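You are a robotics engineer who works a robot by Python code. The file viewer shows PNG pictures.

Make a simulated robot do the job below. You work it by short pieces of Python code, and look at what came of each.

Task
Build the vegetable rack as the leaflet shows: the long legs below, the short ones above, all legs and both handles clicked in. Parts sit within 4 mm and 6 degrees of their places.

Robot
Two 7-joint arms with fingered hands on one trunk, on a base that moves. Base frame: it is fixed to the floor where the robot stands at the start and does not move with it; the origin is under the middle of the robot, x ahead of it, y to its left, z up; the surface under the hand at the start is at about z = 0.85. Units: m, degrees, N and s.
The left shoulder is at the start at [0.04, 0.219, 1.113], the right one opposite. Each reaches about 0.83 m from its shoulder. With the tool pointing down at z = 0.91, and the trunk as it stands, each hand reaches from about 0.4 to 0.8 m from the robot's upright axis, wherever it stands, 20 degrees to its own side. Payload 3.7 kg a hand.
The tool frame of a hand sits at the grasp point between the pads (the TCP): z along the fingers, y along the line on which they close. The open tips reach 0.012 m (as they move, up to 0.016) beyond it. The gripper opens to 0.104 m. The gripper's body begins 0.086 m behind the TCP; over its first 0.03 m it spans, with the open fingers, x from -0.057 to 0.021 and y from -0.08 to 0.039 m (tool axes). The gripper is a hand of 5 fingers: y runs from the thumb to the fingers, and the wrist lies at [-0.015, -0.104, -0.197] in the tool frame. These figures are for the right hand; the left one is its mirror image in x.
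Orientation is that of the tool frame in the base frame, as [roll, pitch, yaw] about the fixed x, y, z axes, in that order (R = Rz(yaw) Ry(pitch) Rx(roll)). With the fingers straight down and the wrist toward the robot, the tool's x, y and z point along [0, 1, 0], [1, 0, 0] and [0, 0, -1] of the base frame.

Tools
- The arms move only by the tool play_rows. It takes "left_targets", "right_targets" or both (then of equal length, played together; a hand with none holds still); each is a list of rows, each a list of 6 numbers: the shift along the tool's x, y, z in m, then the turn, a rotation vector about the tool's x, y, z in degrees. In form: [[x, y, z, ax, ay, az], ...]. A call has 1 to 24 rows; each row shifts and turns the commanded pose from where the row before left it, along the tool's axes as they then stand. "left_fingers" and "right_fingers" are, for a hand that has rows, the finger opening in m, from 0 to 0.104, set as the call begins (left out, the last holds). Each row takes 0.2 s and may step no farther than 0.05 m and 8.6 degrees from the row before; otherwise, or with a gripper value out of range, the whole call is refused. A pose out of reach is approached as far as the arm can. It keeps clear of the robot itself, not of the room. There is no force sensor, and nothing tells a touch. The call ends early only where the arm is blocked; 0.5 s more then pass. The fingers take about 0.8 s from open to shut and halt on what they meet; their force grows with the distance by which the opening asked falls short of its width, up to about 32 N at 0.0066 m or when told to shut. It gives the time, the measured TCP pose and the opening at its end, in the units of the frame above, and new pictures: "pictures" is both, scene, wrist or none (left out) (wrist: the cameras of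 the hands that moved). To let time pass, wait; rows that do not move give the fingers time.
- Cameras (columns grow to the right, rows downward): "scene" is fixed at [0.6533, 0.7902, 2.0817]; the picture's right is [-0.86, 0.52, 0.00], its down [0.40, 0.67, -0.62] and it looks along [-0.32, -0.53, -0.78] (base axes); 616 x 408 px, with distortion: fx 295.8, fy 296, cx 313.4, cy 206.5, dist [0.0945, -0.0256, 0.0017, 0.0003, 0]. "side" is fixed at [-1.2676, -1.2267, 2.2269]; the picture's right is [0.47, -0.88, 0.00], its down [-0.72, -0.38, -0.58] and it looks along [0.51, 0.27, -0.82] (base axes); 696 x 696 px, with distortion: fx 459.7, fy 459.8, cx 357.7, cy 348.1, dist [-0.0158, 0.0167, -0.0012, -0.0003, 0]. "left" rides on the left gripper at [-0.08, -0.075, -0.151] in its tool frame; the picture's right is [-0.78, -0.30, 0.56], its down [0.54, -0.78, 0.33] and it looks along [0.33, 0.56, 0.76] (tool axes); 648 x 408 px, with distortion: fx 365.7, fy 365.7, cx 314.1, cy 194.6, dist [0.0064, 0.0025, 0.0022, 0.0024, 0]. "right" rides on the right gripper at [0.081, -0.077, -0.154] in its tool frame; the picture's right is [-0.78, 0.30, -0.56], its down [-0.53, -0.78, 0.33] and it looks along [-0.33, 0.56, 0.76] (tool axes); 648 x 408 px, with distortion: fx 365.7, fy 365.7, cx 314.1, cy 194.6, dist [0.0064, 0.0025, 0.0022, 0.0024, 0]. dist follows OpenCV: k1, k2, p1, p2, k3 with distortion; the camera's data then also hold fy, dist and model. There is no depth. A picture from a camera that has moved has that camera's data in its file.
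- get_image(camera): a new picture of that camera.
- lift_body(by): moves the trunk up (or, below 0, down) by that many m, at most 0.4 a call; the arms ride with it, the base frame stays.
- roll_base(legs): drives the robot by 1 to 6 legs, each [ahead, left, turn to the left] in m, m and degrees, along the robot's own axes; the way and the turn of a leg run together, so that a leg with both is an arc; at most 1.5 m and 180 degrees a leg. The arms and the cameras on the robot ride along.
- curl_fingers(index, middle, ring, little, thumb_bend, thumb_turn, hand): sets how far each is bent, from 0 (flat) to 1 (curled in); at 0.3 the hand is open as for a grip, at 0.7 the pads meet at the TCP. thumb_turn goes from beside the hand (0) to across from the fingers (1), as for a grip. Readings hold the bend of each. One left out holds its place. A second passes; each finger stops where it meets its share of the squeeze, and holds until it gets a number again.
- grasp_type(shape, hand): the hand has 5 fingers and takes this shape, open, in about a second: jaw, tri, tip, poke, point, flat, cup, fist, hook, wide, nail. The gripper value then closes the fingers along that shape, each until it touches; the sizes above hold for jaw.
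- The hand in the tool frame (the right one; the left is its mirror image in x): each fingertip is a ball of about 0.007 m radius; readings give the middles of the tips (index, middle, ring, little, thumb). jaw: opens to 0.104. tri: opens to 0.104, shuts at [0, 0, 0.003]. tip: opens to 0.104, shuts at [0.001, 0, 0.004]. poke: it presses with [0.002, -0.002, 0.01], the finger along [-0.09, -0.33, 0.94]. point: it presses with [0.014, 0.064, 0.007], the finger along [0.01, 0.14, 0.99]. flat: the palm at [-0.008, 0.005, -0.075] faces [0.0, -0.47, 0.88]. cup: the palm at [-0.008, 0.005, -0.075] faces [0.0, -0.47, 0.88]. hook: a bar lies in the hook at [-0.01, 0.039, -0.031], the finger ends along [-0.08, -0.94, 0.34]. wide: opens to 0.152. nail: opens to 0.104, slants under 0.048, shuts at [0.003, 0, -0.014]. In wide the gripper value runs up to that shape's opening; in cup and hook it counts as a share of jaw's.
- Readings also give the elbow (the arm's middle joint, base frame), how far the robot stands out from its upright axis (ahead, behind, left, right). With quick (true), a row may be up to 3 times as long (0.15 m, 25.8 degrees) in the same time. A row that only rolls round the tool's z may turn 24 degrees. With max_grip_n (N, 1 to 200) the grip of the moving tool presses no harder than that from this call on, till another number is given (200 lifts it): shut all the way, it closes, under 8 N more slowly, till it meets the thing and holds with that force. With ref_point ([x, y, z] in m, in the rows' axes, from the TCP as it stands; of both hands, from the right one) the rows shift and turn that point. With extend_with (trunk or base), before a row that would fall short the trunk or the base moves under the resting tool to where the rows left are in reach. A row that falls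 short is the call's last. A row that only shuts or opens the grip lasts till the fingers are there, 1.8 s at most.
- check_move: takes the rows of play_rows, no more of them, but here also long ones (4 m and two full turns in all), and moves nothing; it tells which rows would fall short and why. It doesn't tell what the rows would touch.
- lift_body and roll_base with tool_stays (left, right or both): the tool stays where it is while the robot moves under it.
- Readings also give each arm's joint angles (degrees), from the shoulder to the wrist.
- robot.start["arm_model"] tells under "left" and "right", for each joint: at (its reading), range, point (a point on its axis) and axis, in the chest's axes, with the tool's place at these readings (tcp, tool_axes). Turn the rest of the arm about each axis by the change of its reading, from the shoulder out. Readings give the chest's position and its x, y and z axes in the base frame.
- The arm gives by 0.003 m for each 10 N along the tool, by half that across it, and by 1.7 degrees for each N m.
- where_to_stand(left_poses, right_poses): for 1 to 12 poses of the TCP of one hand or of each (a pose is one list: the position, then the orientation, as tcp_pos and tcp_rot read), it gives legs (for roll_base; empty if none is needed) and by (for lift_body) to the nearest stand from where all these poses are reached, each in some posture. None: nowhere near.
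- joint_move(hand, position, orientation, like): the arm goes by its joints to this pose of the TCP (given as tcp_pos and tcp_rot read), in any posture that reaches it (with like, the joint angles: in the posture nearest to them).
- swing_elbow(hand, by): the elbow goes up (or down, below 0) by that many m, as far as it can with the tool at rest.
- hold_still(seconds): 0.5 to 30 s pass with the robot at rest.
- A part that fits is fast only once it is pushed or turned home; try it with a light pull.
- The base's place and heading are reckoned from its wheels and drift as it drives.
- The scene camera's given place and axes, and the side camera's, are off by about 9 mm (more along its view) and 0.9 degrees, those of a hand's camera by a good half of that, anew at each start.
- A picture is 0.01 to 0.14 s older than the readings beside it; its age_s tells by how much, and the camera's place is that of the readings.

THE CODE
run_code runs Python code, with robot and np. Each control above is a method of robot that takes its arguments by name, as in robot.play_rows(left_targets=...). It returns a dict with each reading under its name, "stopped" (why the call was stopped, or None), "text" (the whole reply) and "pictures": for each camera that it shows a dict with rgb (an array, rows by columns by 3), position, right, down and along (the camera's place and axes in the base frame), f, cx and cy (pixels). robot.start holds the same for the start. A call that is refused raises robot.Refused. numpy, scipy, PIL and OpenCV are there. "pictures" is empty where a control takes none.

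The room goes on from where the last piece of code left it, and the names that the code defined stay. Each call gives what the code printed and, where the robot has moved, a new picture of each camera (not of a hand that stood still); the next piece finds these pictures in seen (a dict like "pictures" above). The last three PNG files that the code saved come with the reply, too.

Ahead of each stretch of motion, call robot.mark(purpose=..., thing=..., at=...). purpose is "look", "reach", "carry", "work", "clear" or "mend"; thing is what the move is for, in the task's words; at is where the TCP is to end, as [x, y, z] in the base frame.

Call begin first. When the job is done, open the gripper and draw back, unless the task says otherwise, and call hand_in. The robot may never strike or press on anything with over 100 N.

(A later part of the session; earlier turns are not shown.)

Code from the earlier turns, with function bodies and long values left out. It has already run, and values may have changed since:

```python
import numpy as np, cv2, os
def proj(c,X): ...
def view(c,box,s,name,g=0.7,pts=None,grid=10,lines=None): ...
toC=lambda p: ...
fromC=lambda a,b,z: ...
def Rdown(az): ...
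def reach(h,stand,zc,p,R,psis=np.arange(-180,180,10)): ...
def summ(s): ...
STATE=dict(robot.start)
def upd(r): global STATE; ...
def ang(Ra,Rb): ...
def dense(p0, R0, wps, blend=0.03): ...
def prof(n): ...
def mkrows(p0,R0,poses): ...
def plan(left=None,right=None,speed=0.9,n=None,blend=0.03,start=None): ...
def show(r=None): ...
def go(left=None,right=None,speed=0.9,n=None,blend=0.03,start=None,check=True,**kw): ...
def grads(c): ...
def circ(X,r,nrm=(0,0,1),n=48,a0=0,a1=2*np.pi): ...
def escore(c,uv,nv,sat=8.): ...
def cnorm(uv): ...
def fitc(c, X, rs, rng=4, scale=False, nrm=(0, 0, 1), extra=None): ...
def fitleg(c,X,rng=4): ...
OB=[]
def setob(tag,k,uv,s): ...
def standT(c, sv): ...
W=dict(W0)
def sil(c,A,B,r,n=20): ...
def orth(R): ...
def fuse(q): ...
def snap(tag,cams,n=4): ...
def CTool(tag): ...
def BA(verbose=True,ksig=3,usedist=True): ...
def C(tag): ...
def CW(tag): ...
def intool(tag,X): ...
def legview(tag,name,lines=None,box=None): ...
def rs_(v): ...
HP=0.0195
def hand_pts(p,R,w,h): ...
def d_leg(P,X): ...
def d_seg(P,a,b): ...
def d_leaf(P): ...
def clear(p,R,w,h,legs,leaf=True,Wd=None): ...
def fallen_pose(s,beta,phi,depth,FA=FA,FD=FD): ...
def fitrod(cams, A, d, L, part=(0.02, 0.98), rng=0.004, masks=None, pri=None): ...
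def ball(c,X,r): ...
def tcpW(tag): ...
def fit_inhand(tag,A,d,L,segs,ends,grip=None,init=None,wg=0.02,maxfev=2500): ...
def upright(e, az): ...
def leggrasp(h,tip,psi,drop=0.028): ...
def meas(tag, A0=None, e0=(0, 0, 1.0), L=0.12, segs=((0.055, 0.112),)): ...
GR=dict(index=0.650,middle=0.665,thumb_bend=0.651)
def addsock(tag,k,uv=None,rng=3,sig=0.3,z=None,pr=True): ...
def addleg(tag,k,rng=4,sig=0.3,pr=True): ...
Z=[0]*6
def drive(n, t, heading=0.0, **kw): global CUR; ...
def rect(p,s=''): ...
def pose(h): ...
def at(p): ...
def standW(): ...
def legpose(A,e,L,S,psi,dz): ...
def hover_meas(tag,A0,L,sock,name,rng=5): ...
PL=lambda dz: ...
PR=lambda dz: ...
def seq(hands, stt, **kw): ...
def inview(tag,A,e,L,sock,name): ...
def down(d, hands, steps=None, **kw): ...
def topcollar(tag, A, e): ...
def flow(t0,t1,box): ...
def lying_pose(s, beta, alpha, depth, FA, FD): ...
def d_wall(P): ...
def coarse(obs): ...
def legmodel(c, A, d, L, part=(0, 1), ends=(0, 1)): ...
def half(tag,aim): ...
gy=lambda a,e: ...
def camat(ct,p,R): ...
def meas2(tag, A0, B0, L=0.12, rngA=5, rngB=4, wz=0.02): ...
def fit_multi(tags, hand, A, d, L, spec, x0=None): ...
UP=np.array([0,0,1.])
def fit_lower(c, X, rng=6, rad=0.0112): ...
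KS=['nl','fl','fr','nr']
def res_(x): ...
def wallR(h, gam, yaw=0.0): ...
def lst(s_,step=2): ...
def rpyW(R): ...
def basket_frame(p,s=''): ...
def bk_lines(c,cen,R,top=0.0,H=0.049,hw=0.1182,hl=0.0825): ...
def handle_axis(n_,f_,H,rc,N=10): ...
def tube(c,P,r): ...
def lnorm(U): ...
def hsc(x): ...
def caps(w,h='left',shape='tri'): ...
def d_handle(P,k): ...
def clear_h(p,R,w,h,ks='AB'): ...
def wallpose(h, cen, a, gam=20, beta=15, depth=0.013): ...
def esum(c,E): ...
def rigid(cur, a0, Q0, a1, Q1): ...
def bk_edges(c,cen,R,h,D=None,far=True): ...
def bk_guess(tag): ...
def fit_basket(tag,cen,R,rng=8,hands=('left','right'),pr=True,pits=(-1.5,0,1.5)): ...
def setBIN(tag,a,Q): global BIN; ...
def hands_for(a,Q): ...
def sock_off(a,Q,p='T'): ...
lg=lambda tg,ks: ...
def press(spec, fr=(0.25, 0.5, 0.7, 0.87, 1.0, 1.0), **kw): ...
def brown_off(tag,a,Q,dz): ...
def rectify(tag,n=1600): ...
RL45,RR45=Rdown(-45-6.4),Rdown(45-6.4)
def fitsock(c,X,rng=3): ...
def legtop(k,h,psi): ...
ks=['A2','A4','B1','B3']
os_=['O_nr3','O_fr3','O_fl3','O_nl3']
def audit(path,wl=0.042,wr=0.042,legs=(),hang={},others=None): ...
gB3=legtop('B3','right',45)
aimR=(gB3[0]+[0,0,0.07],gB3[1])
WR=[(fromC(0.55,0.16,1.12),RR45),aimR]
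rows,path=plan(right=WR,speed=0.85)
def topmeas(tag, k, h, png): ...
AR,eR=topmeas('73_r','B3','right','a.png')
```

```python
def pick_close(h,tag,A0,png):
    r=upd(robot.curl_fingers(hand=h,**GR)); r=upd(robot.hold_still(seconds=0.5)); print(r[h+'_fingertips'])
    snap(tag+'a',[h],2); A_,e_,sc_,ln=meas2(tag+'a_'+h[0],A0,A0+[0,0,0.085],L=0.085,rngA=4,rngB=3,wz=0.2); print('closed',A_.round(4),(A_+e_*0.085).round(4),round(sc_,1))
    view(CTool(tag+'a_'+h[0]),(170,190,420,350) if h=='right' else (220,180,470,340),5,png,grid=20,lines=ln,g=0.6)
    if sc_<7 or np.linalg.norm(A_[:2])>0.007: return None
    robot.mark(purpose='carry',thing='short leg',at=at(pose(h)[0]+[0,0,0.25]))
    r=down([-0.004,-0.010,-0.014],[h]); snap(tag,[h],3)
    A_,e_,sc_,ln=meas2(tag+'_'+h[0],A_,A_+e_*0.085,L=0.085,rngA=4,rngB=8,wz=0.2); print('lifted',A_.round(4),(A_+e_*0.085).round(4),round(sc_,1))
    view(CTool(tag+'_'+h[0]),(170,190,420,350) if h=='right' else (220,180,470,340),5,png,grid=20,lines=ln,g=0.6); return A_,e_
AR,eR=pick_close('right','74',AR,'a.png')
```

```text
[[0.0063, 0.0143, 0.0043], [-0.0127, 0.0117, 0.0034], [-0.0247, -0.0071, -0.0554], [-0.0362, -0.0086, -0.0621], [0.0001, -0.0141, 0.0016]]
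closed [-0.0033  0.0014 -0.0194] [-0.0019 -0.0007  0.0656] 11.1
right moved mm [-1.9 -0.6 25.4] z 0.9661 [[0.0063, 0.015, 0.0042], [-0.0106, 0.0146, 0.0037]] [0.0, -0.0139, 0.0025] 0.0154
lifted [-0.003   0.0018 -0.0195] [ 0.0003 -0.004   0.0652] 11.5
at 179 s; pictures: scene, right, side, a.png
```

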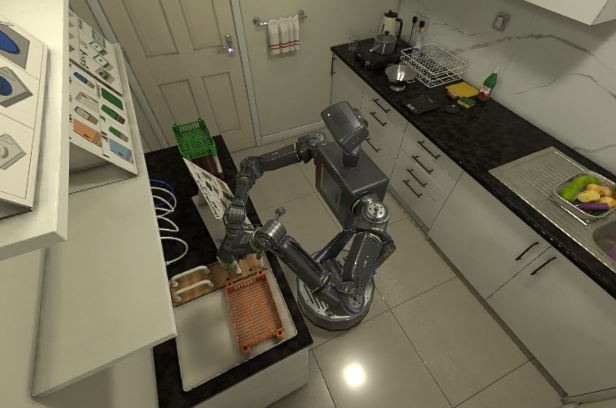

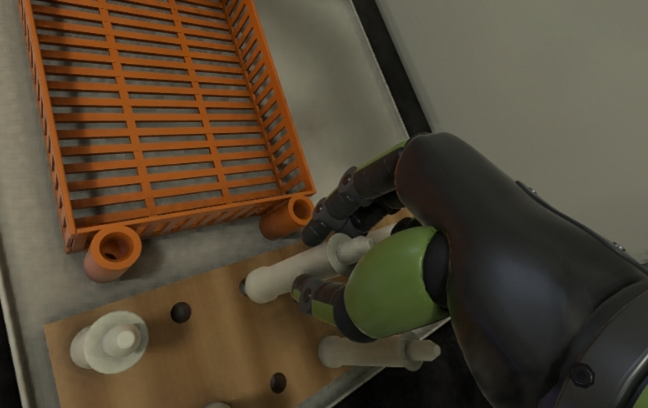

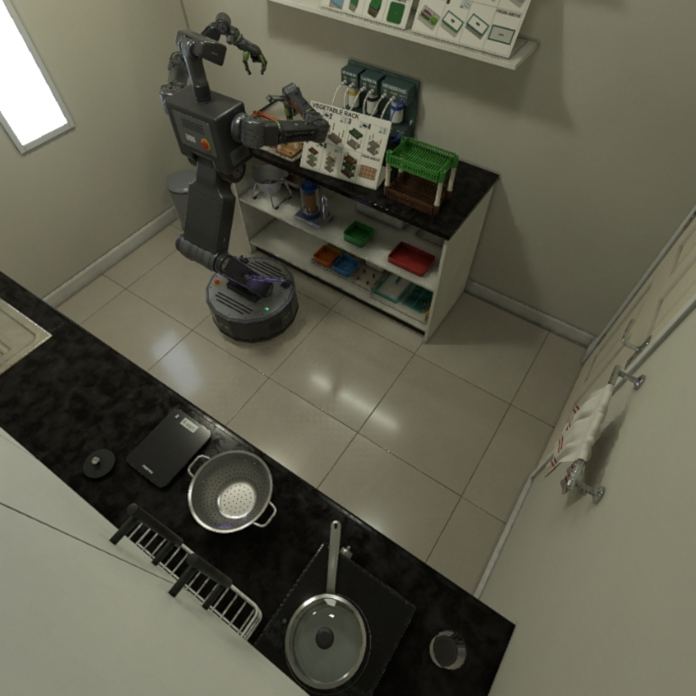

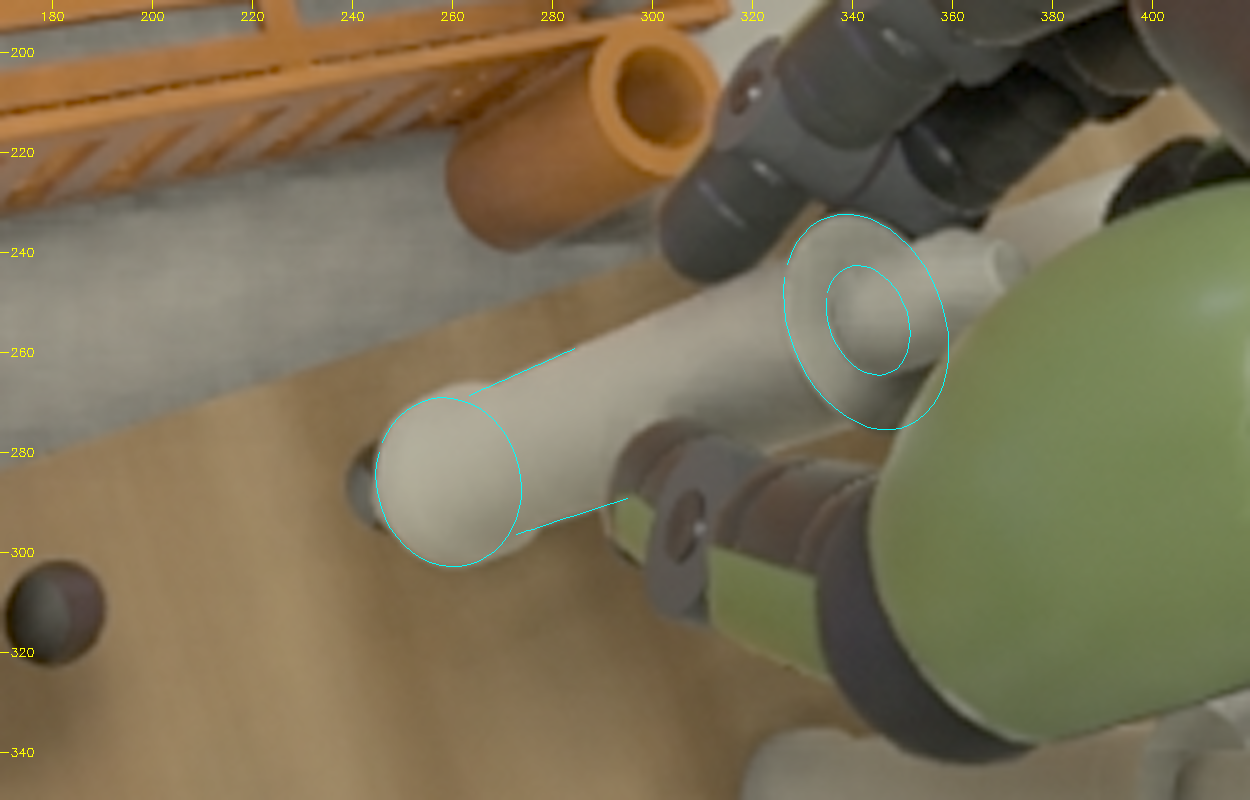

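```python
def stagger(parts):
    # parts: hand -> (waypoints, rows to wait first, plan options); both hands in one stretch of rows
    rows={};path={}
    for h,(wps,wait,kw) in parts.items():
        st=kw.pop('start',None) or pose(h); r_,p_=plan(**{h:wps},start={h:st},**kw); rows[h+'_targets']=[list(Z)]*wait+r_[h+'_targets']; path[h]=[st]*wait+p_[h]
    n=max(len(v) for v in path.values())
    for h in path: k=n-len(path[h]); rows[h+'_targets']+=[list(Z)]*k; path[h]+=[path[h][-1]]*k
    return rows,path
def play(rows,path,**kw):
    c=robot.check_move(**rows)
    if 'every row is in reach' not in c['text']: print(c['text']); raise RuntimeError('not in reach')
    r=upd(robot.play_rows(**rows,**kw))
    if r['stopped']: print('STOPPED',r['stopped'])
    for h in path: p,R=pose(h); print(h,'rows',len(path[h]),'err mm',np.round((p-path[h][-1][0])*1000,1),'deg %.2f'%ang(R,path[h][-1][1]))
    return r
pr,Rr=pose('right'); gA4=legtop('A4','left',-45)
carR=(fromC(0.625,0.015,1.24),upright(eR,45-6.4))
rows,path=stagger({'right':([(pr+[0,0,0.11],Rr),(fromC(0.60,0.12,1.22),carR[1]),carR],0,dict(speed=0.8)),
                   'left':([(fromC(0.60,0.19,1.09),RL45),(gA4[0]+[0,0,0.075],RL45),gA4],8,dict(speed=0.8,blend=0.025,start=tcpW('72_l')))})
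audit(path,wr=0.02,legs=['A2','A4','B1'],hang={'right':0.08}); print(robot.check_move(**rows)['text'][:60])
```

```text
0 hands  98 | right [0.585 0.192 0.979] A2 50t leaf 57 | left [0.526 0.313 1.2  ] B1 235i leaf 247
 1 hands  87 | right [0.585 0.192 1.007] A2 61t leaf 64 | left [0.526 0.313 1.2  ] B1 235i leaf 247
 2 hands  80 | right [0.585 0.192 1.044] A2 64leg leaf 76 | left [0.526 0.313 1.2  ] B1 235i leaf 247
 3 hands  80 | right [0.586 0.187 1.081] A4 71leg leaf 92 | left [0.526 0.313 1.2  ] B1 235i leaf 247
 4 hands  80 | right [0.589 0.173 1.114] A4 75leg leaf 96 | left [0.526 0.313 1.2  ] B1 235i leaf 247
 5 hands  87 | right [0.592 0.156 1.148] leaf 90t leaf 90 | left [0.526 0.313 1.2  ] B1 235i leaf 247
 6 hands 104 | right [0.596 0.139 1.182] leaf 78leg leaf 78 | left [0.526 0.313 1.2  ] B1 235i leaf 247
 7 hands 123 | right [0.6   0.12  1.211] leaf 62leg leaf 62 | left [0.526 0.313 1.2  ] B1 235i leaf 247
 8 hands 146 | right [0.607 0.09  1.226] leaf 43leg leaf 43 | left [0.532 0.304 1.191] B1 225i leaf 234
 9 hands 165 | right [0.616 0.054 1.233] leaf 35leg leaf 35 | left [0.544 0.283 1.173] B1 206i leaf 207
10 hands 170 | right [0.622 0.028 1.238] leaf 41leg leaf 41 | left [0.56  0.256 1.149] leaf 173i leaf 173
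11 hands 158 | right [0.625 0.015 1.24 ] leaf 44leg leaf 44 | left [0.576 0.23  1.125] leaf 139i leaf 139
12 hands 131 | right [0.625 0.015 1.24 ] leaf 44leg leaf 44 | left [0.593 0.202 1.101] leaf 108i leaf 108
13 hands 112 | right [0.625 0.015 1.24 ] leaf 44leg leaf 44 | left [0.607 0.176 1.075] leaf 86i leaf 86
14 hands  92 | right [0.625 0.015 1.24 ] leaf 44leg leaf 44 | left [0.62  0.151 1.047] A4 57i leaf 70
15 hands  86 | right [0.625 0.015 1.24 ] leaf 44leg leaf 44 | left [0.631 0.127 1.019] A4 34i leaf 60
16 hands 104 | right [0.625 0.015 1.24 ] leaf 44leg leaf 44 | left [0.635 0.12  0.983] A4 16t leaf 68
17 hands 120 | right [0.625 0.015 1.24 ] leaf 44leg leaf 44 | left [0.635 0.12  0.953] A4 10t leaf 64
18 hands 126 | right [0.625 0.015 1.24 ] leaf 44leg leaf 44 | left [0.635 0.12  0.939] A4 11t leaf 60
every row is in reach
left fingertips at the last pose, as n
at 179 s; pictures: scene, side
```

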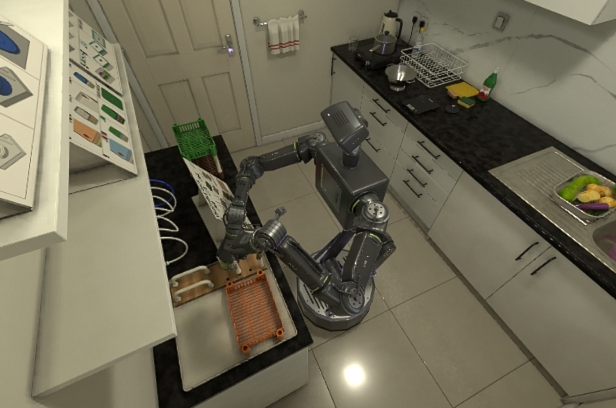

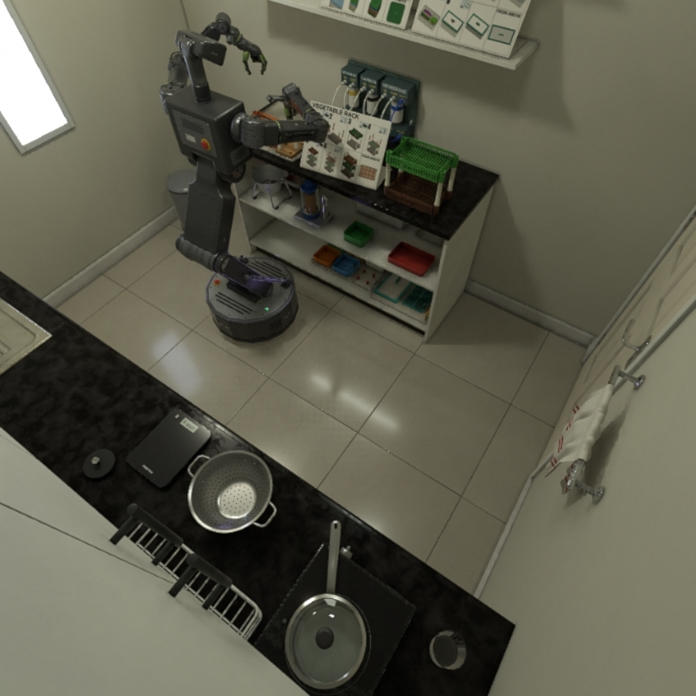

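```python
robot.mark(purpose='reach',thing='second short leg',at=at(gA4[0]))
r=play(rows,path); show()
snap('75',['left','right'],3)
AL,eL=topmeas('75_l','A4','left','a.png')
A_,e_,sc_,ln=meas2('75_r',AR,AR+eR*0.085,L=0.085,rngA=2,rngB=3,wz=0.2); print(A_,A_+e_*0.085,sc_)
```

```text
right rows 19 err mm [ 2.4 -0.3 -1.1] deg 0.36
left rows 19 err mm [ 0.5  2.  -1.5] deg 0.24
t=183.6 stopped: None base [0.067, 0.151, -6.0] chest [0.0719, 0.1519, 1.2287]
  left [0.6505, 0.0449, 0.9373] [179.8, 0.1, 37.9] w 0.0419 q [68.1, 11.1, -70.6, 69.0, 59.7, -58.2, 8.0] el [0.4305, 0.3791, 1.117]
  right [0.6295, -0.0607, 1.2389] [176.2, 1.9, 127.8] w 0.0154 q [94.7, 34.9, -57.1, 77.5, 85.1, -84.6, -2.4] el [0.3347, -0.2628, 1.263]
75_l A4 [-1.   1.3] 0.96
75_l model [-0.0001  0.001  -0.0214] seen [ 0.0006  0.0006 -0.0214] [0.0016 0.0001 0.0636] 11.0
[-0.0019  0.0008 -0.0197] [ 0.0017 -0.0087  0.0647] 13.505259611256738
at 184 s; pictures: scene, right, left, side, a.png
```

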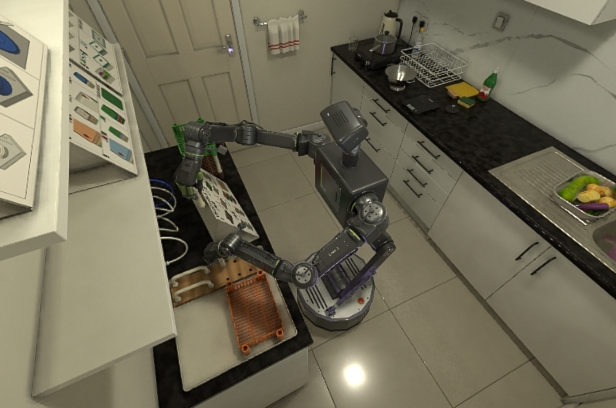

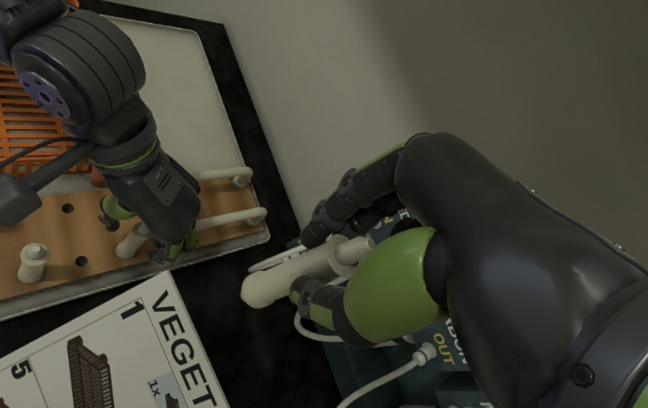

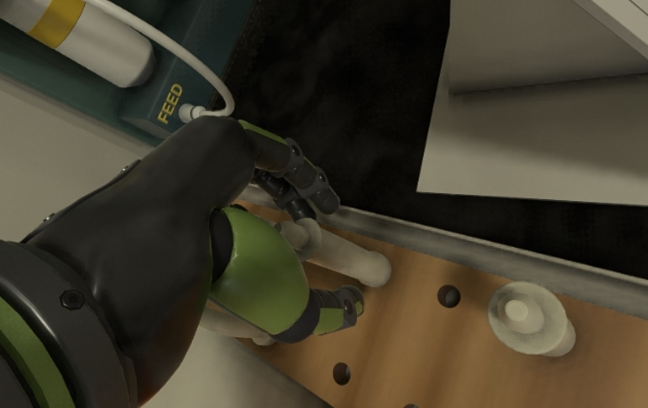

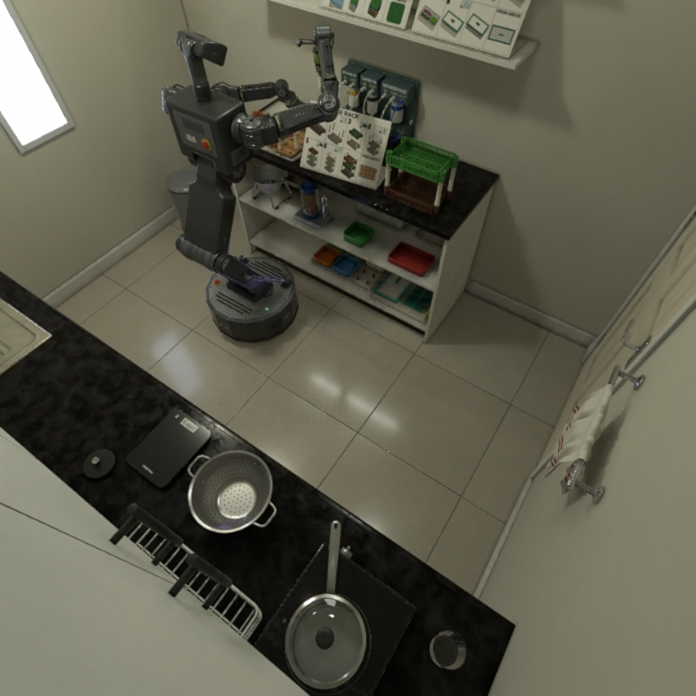

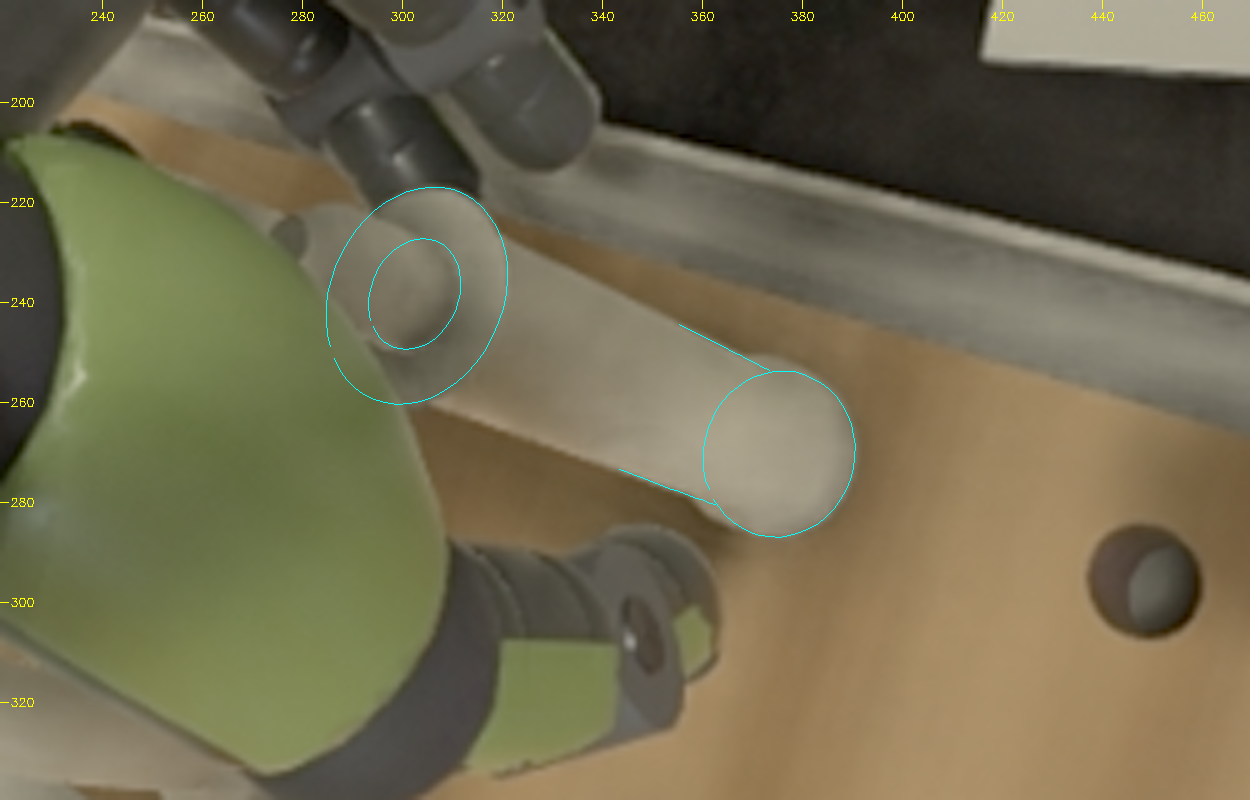

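```python
print(STATE['right_fingertips'])
AR,eR=A_,e_
AL,eL=pick_close('left','76',AL,'a.png')
snap('76',['right'],3)
A_,e_,sc_,ln=meas2('76_r',AR,AR+eR*0.085,L=0.085,rngA=2,rngB=4,wz=0.2); print(A_,A_+e_*0.085,sc_,STATE['right_fingertips']); AR,eR=A_,e_
view(CTool('76_r'),(170,190,420,350),5,'b.png',grid=20,lines=ln,g=0.6)
```

```text
[[0.0065, 0.0139, 0.0042], [-0.0101, 0.0109, 0.0034], [-0.0247, -0.0071, -0.0554], [-0.0362, -0.0086, -0.0621], [0.0002, -0.0159, 0.0012]]
[[-0.0064, 0.012, 0.005], [0.0102, 0.0128, 0.0041], [0.0256, -0.0077, -0.0549], [0.0374, -0.0083, -0.0621], [0.0004, -0.0152, 0.0032]]
closed [ 0.0012 -0.0004 -0.0215] [ 0.002  -0.0004  0.0635] 9.6
left moved mm [-1.7  0.5 28.5] z 0.9661 [[-0.0064, 0.012, 0.005], [0.0102, 0.0128, 0.0041]] [0.0004, -0.0152, 0.0032] 0.0138
lifted [ 0.0001  0.0004 -0.0216] [ 0.0043 -0.0031  0.0632] 10.3
[-0.0018  0.0007 -0.0198] [ 0.0018 -0.0087  0.0646] 13.564198690582058 [[0.0065, 0.0139, 0.0042], [-0.0101, 0.0109, 0.0034], [-0.0247, -0.0071, -0.0554], [-0.0362, -0.0086, -0.0621], [0.0002, -0.0159, 0.0012]]
at 187 s; pictures: scene, left, side, a.png, b.png
```

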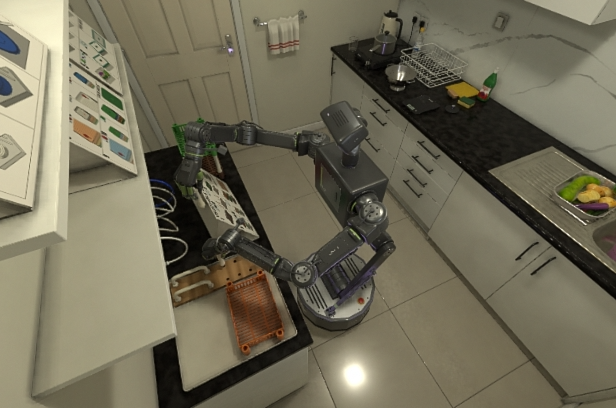

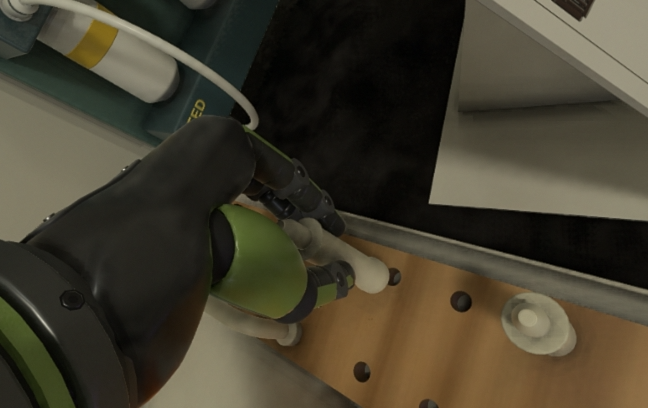

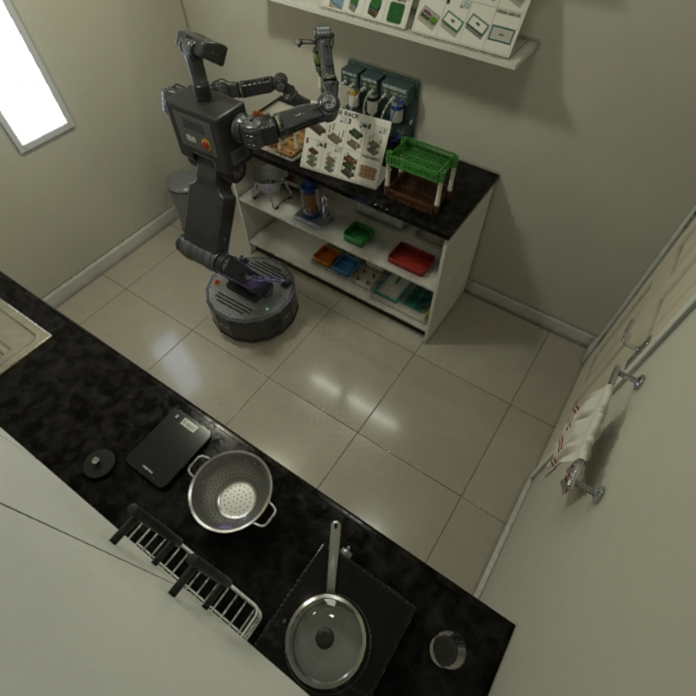

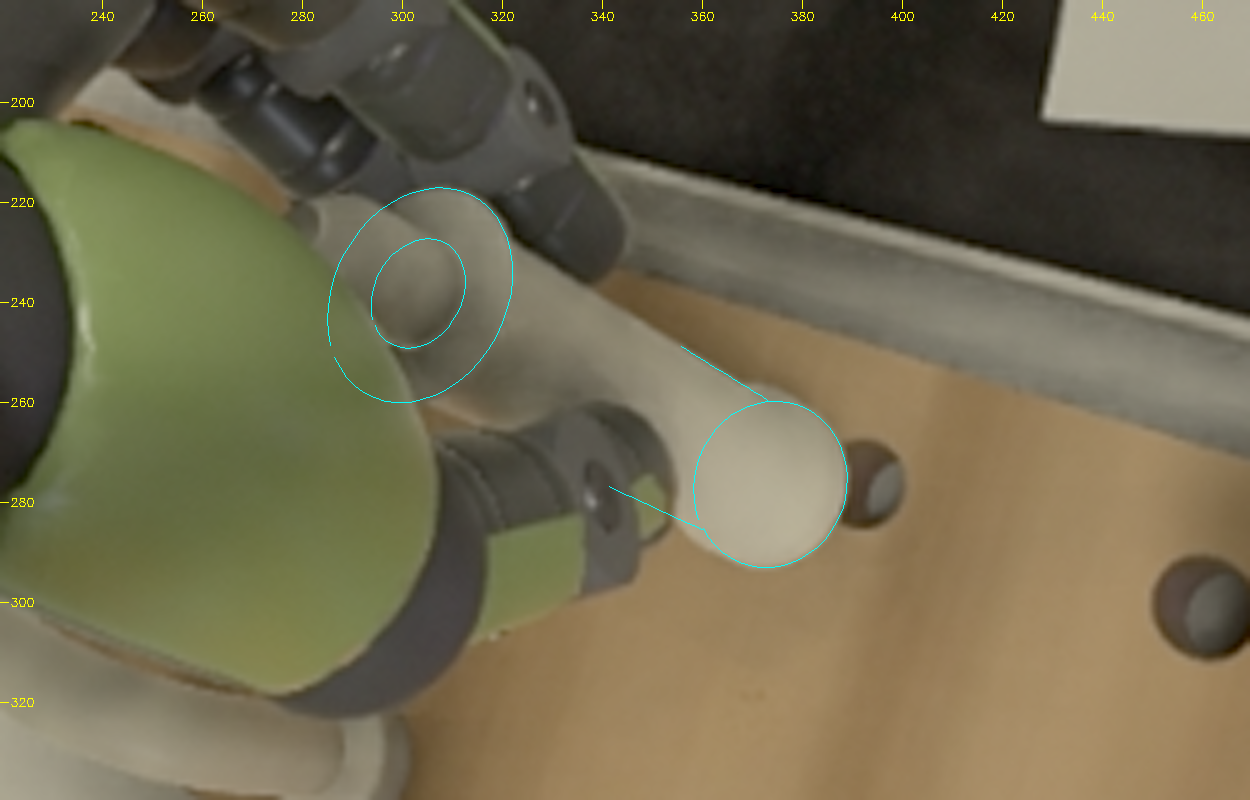

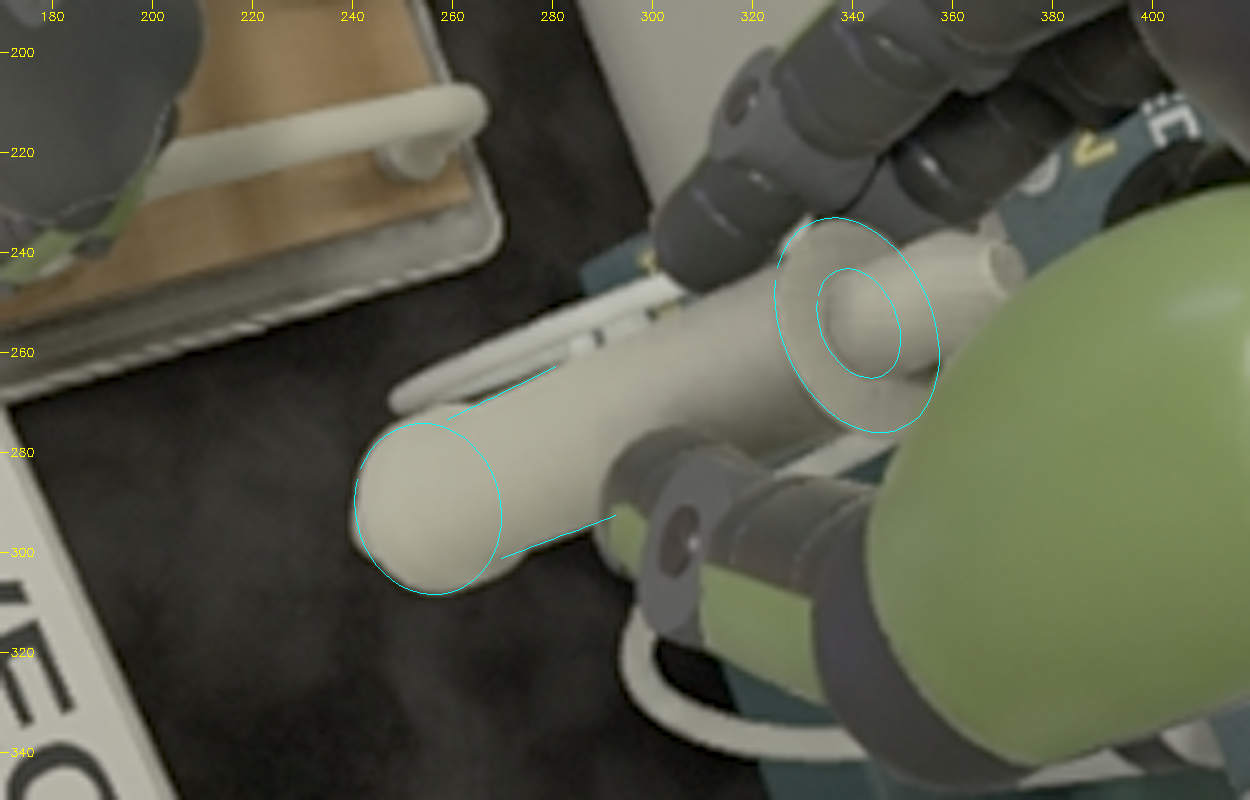

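```python
pl,Rl=pose('left'); carL=(fromC(0.625,0.283,1.24),upright(eL,-45-6.4))
WL=[(pl+fromC(0,0.015,0.075),Rl),(fromC(0.628,0.24,1.15),carL[1]),carL]
rows,path=plan(left=WL,speed=0.8); audit(path,wl=0.02,wr=0.02,legs=['A2','B1'],hang={'right':0.08,'left':0.08})
robot.mark(purpose='carry',thing='two short legs to the green basket',at=at(W['gfl']+[0,0,0.064]))
r=play(rows,path)
r=drive(0.05,-0.588); show()
snap('77',['left','right'],3)
for tg,nm in(('77_r','a.png'),('77_l','b.png')):
    c=CW(tg); view(c,(0,0,648,408),2,nm,grid=50,lines=[proj(c,circ(W['g'+k],0.0125,UP)) for k in KS],g=0.6)
    print(tg,{k:proj(c,W['g'+k])[0].round() for k in KS})
```

```text
0 hands 109 | left [0.633 0.125 0.98 ] A2 69t leaf 72
 1 hands  94 | left [0.633 0.131 1.009] leaf 67pi leaf 67
 2 hands  87 | left [0.633 0.144 1.045] leaf 72pi leaf 72
 3 hands 107 | left [0.632 0.17  1.075] A2 91leg leaf 94
 4 hands 132 | left [0.63  0.197 1.104] A2 113leg leaf 120
 5 hands 148 | left [0.629 0.224 1.133] A2 140leg leaf 151
 6 hands 162 | left [0.628 0.247 1.165] B1 170leg leaf 180
 7 hands 173 | left [0.626 0.264 1.2  ] B1 197leg leaf 199
 8 hands 183 | left [0.625 0.277 1.227] leaf 214leg leaf 214
 9 hands 189 | left [0.625 0.283 1.24 ] leaf 222leg leaf 222
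left rows 10 err mm [ 0.4 -2.2  1.2] deg 0.19
drove [-0.001 -0.743] -1.2 now [ 0.048 -0.538  0.   ] -6.8 None
t=193.7 stopped: None base [-0.0119, -0.5403, -6.8] chest [-0.0082, -0.5461, 1.2253]
  left [0.584, -0.5018, 1.2419] [177.9, 2.7, 36.9] w 0.0138 q [94.8, 26.9, -53.9, 69.1, 85.2, -88.0, -3.5] el [0.3553, -0.2368, 1.2651]
  right [0.5475, -0.7634, 1.2374] [176.1, 1.9, 127.0] w 0.0154 q [95.1, 34.7, -57.1, 77.3, 85.2, -84.8, -2.3] el [0.2468, -0.9613, 1.2612]
77_r {'nl': array([-65.,  46.]), 'fl': array([123.,  61.]), 'fr': array([207., 319.]), 'nr': array([ 17., 402.])}
77_l {'nl': array([616., 351.]), 'fl': array([429., 288.]), 'fr': array([504.,  48.]), 'nr': array([679.,  34.])}
at 194 s; pictures: scene, right, left, side, a.png, b.png
```

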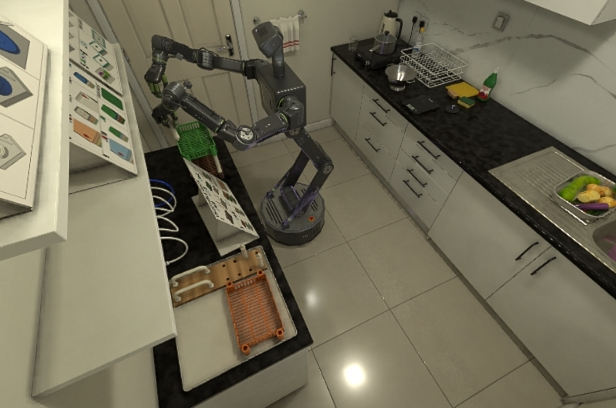

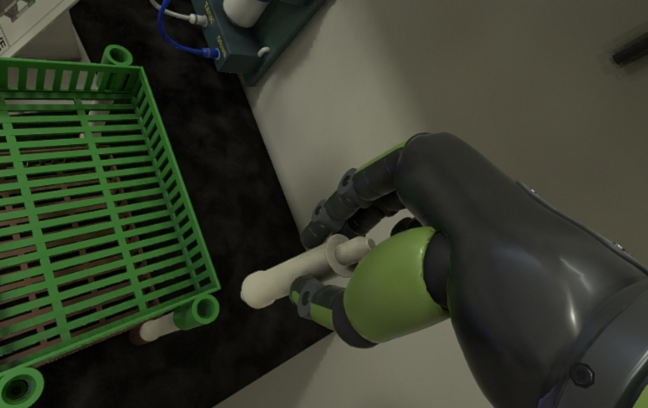

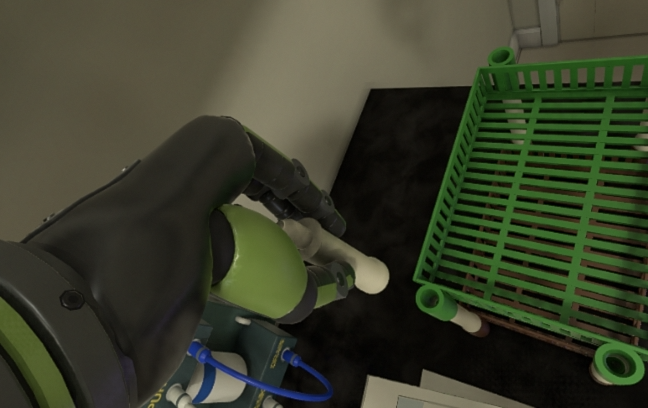

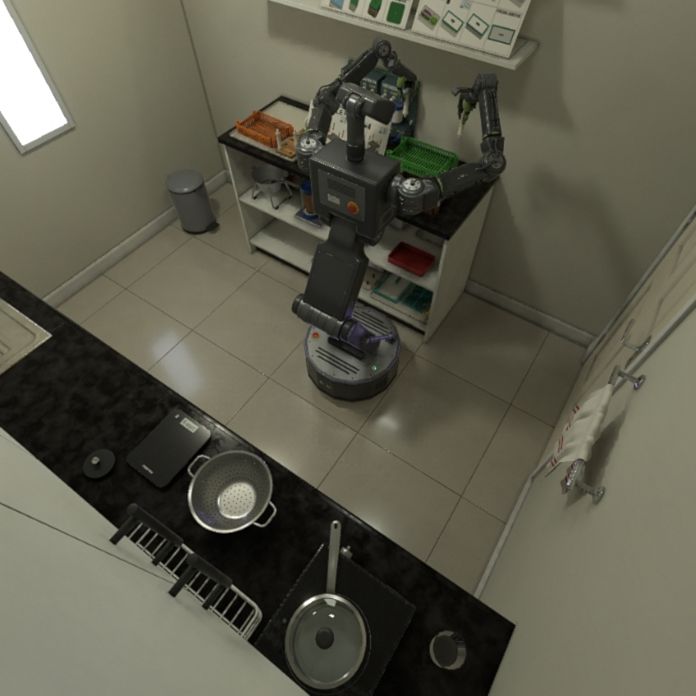

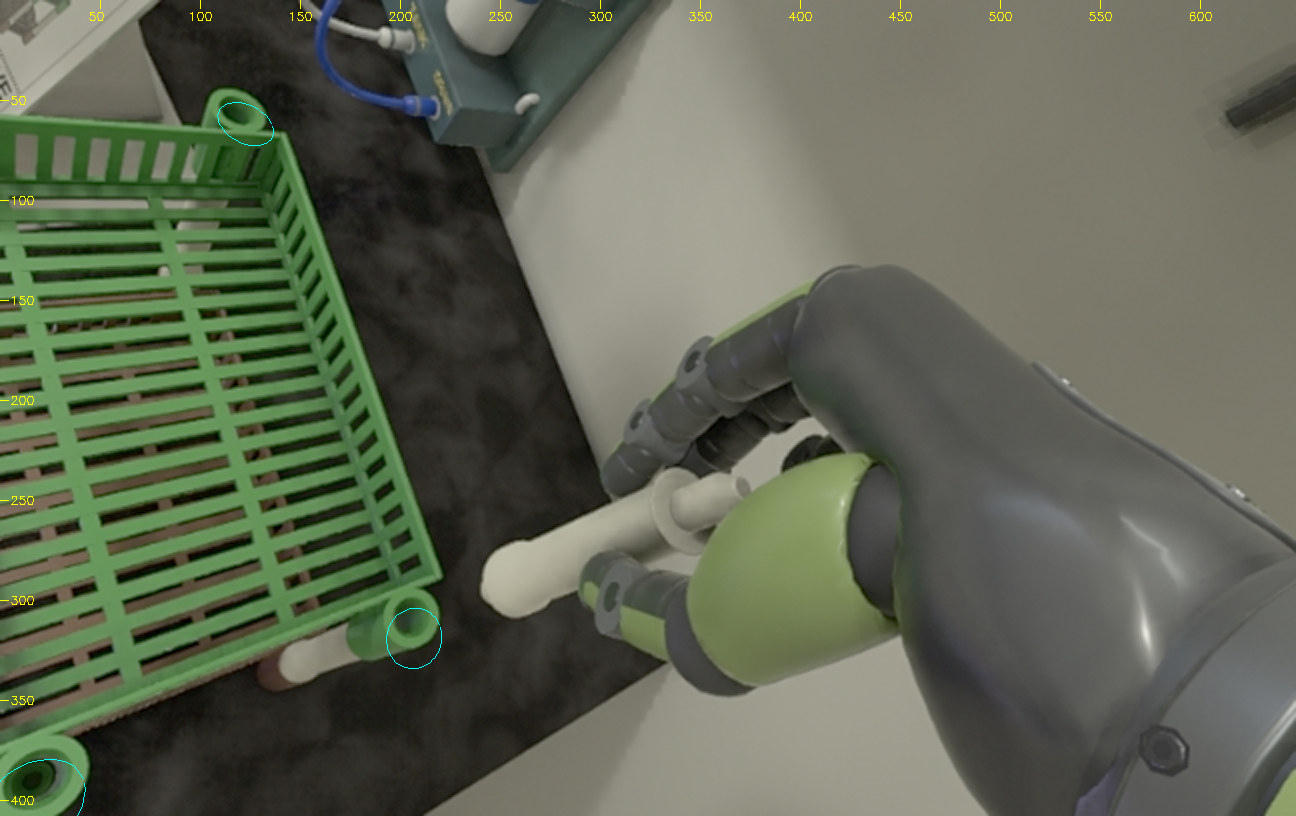

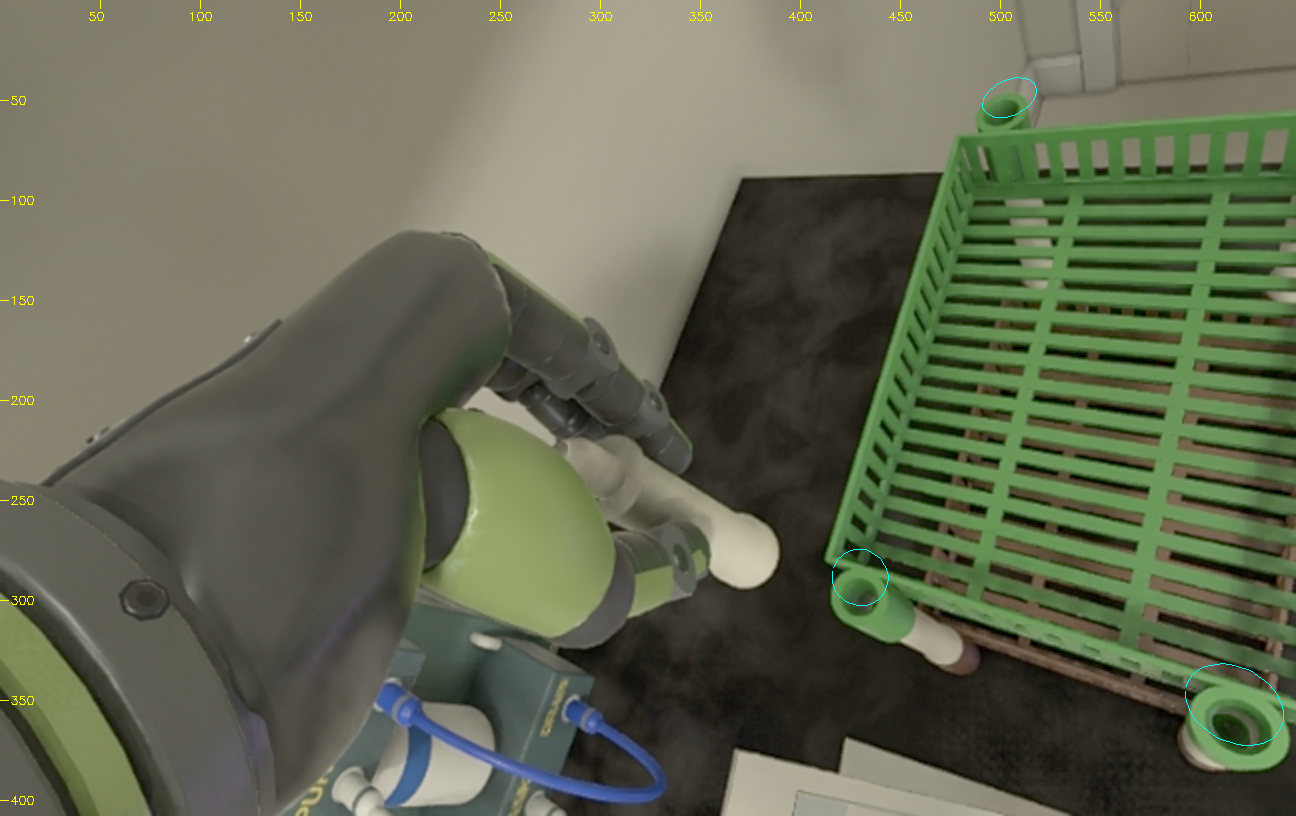

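```python
ob=[('77_r','gfl',(118.5,55)),('77_r','gfr',(205.5,309)),('77_l','gfl',(429.5,298)),('77_l','gfr',(502,56)),('77_l','gnl',(619,363))]
coarse(ob)
for tg,k,uv in ob+[('77_r','gnr',0)]: addsock(tg,k)
_=BA(ksig=5); print(toC(np.r_[standW()[:2],0]))
def remeas(tag,A,e,L=0.085,rB=3):
    A_,e_,sc_,ln=meas2(tag,A,A+e*L,L=L,rngA=2,rngB=rB,wz=0.2); print(tag,A_.round(4),(A_+e_*L).round(4),round(sc_,1)); return A_,e_,ln
AL,eL,_=remeas('77_l',AL,eL); AR,eR,_=remeas('77_r',AR,eR)
aimL=legpose(AL,eL,0.085,W['gfl'],-45,0.05); aimR=legpose(AR,eR,0.085,W['gfr'],45,0.05)
print(clear(*aimL,0.02,'left',[]),clear(*legpose(AL,eL,0.085,W['gfl'],-45,-0.01),0.042,'left',[]))
r=go(left=[aimL],right=[aimR],n=4,start={'left':tcpW('77_l'),'right':tcpW('77_r')})
def hover2(tag,kl,kr,extra=()):
    global AL,eL,AR,eR
    snap(tag,['left','right'],3); l1=addsock(tag+'_l',kl,rng=4); l2=addsock(tag+'_r',kr,rng=4)
    for tg,k in extra: addsock(tag+tg,k,rng=4)
    BA(ksig=5,verbose=False); AL,eL,a=remeas(tag+'_l',AL,eL); AR,eR,b=remeas(tag+'_r',AR,eR)
    for tg,A,e,k in((tag+'_l',AL,eL,kl),(tag+'_r',AR,eR,kr)):
        p,R=tcpW(tg); print(tg,'collar - socket',((toC(p+R@(A+e*0.085))-toC(W[k]))*1000).round(1),'axis',toC(R@e).round(3))
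    view(CTool(tag+'_l'),(240,180,470,340),5,'a.png',grid=20,lines=a+l1,g=0.6); view(CTool(tag+'_r'),(170,190,400,350),5,'b.png',grid=20,lines=b+l2,g=0.6)
hover2('78','gfl','gfr',[('_l','gnl')])
```

```text
stand [ 0.0034 -0.0045  0.0018] 0.1 rms 0.6
77_r gfl [0.6 0.5] 2.21
77_r gfr [ 0.7 -0.9] 1.97
77_l gfl [-0.2  0.4] 1.87
77_l gfr [-1.2  0.9] 1.61
77_l gnl [-0.5 -0. ] 2.06
77_r gnr [ 2.8 -1.3] 1.63
left [ -5.    4.6 -16.2] [-0.18 -0.51 -0.23] +- [0.3 0.3 0.4] [0.05 0.05 0.06]
right [ -2.   -0.9 -13.1] [0.17 0.27 0.18] +- [0.4 0.4 0.4] [0.06 0.06 0.07]
0_r 3 rms 0.47 worst br_nl [-0.8 -0.8] pose noise [0. 0. 0.] [-0.01 -0.    0.01]
77_r 3 rms 0.07 worst gfl [-0.  -0.1] pose noise [-0.1 -0.   0.3] [ 0.02 -0.01  0.02]
77_l 3 rms 0.03 worst gfl [-0.  0.] pose noise [0.1 0.  0. ] [-0.   -0.02 -0.01]
[ 0.0515 -0.5412  0.    ]
77_l [-0.0002  0.0003 -0.0217] [ 0.0043 -0.0034  0.0631] 13.1
77_r [-0.0019  0.0006 -0.0201] [ 0.002  -0.0086  0.0643] 14.4
{'leaf': '86t'} {'leaf': '55t'}
left rows 4 err mm [-0.2  0.3  0.3] deg 0.20
right rows 4 err mm [ 2.8 -0.9  1.2] deg 0.10
78_l gfl [ 0.4 -0.9] 1.76
78_r gfr [1.4 0.3] 1.94
78_l gnl [ 0.8 -1. ] 1.93
78_l [-0.0003  0.0003 -0.0218] [ 0.0047 -0.0035  0.063 ] 12.4
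78_r [-0.0017  0.0005 -0.0204] [ 0.002  -0.0088  0.064 ] 14.5
78_l collar - socket [-0.   1.3 49.9] axis [ 0.003  0.003 -1.   ]
78_r collar - socket [ 2.1 -0.3 50.2] axis [-0.    -0.001 -1.   ]
at 196 s; pictures: scene, right, left, side, a.png, b.png
```

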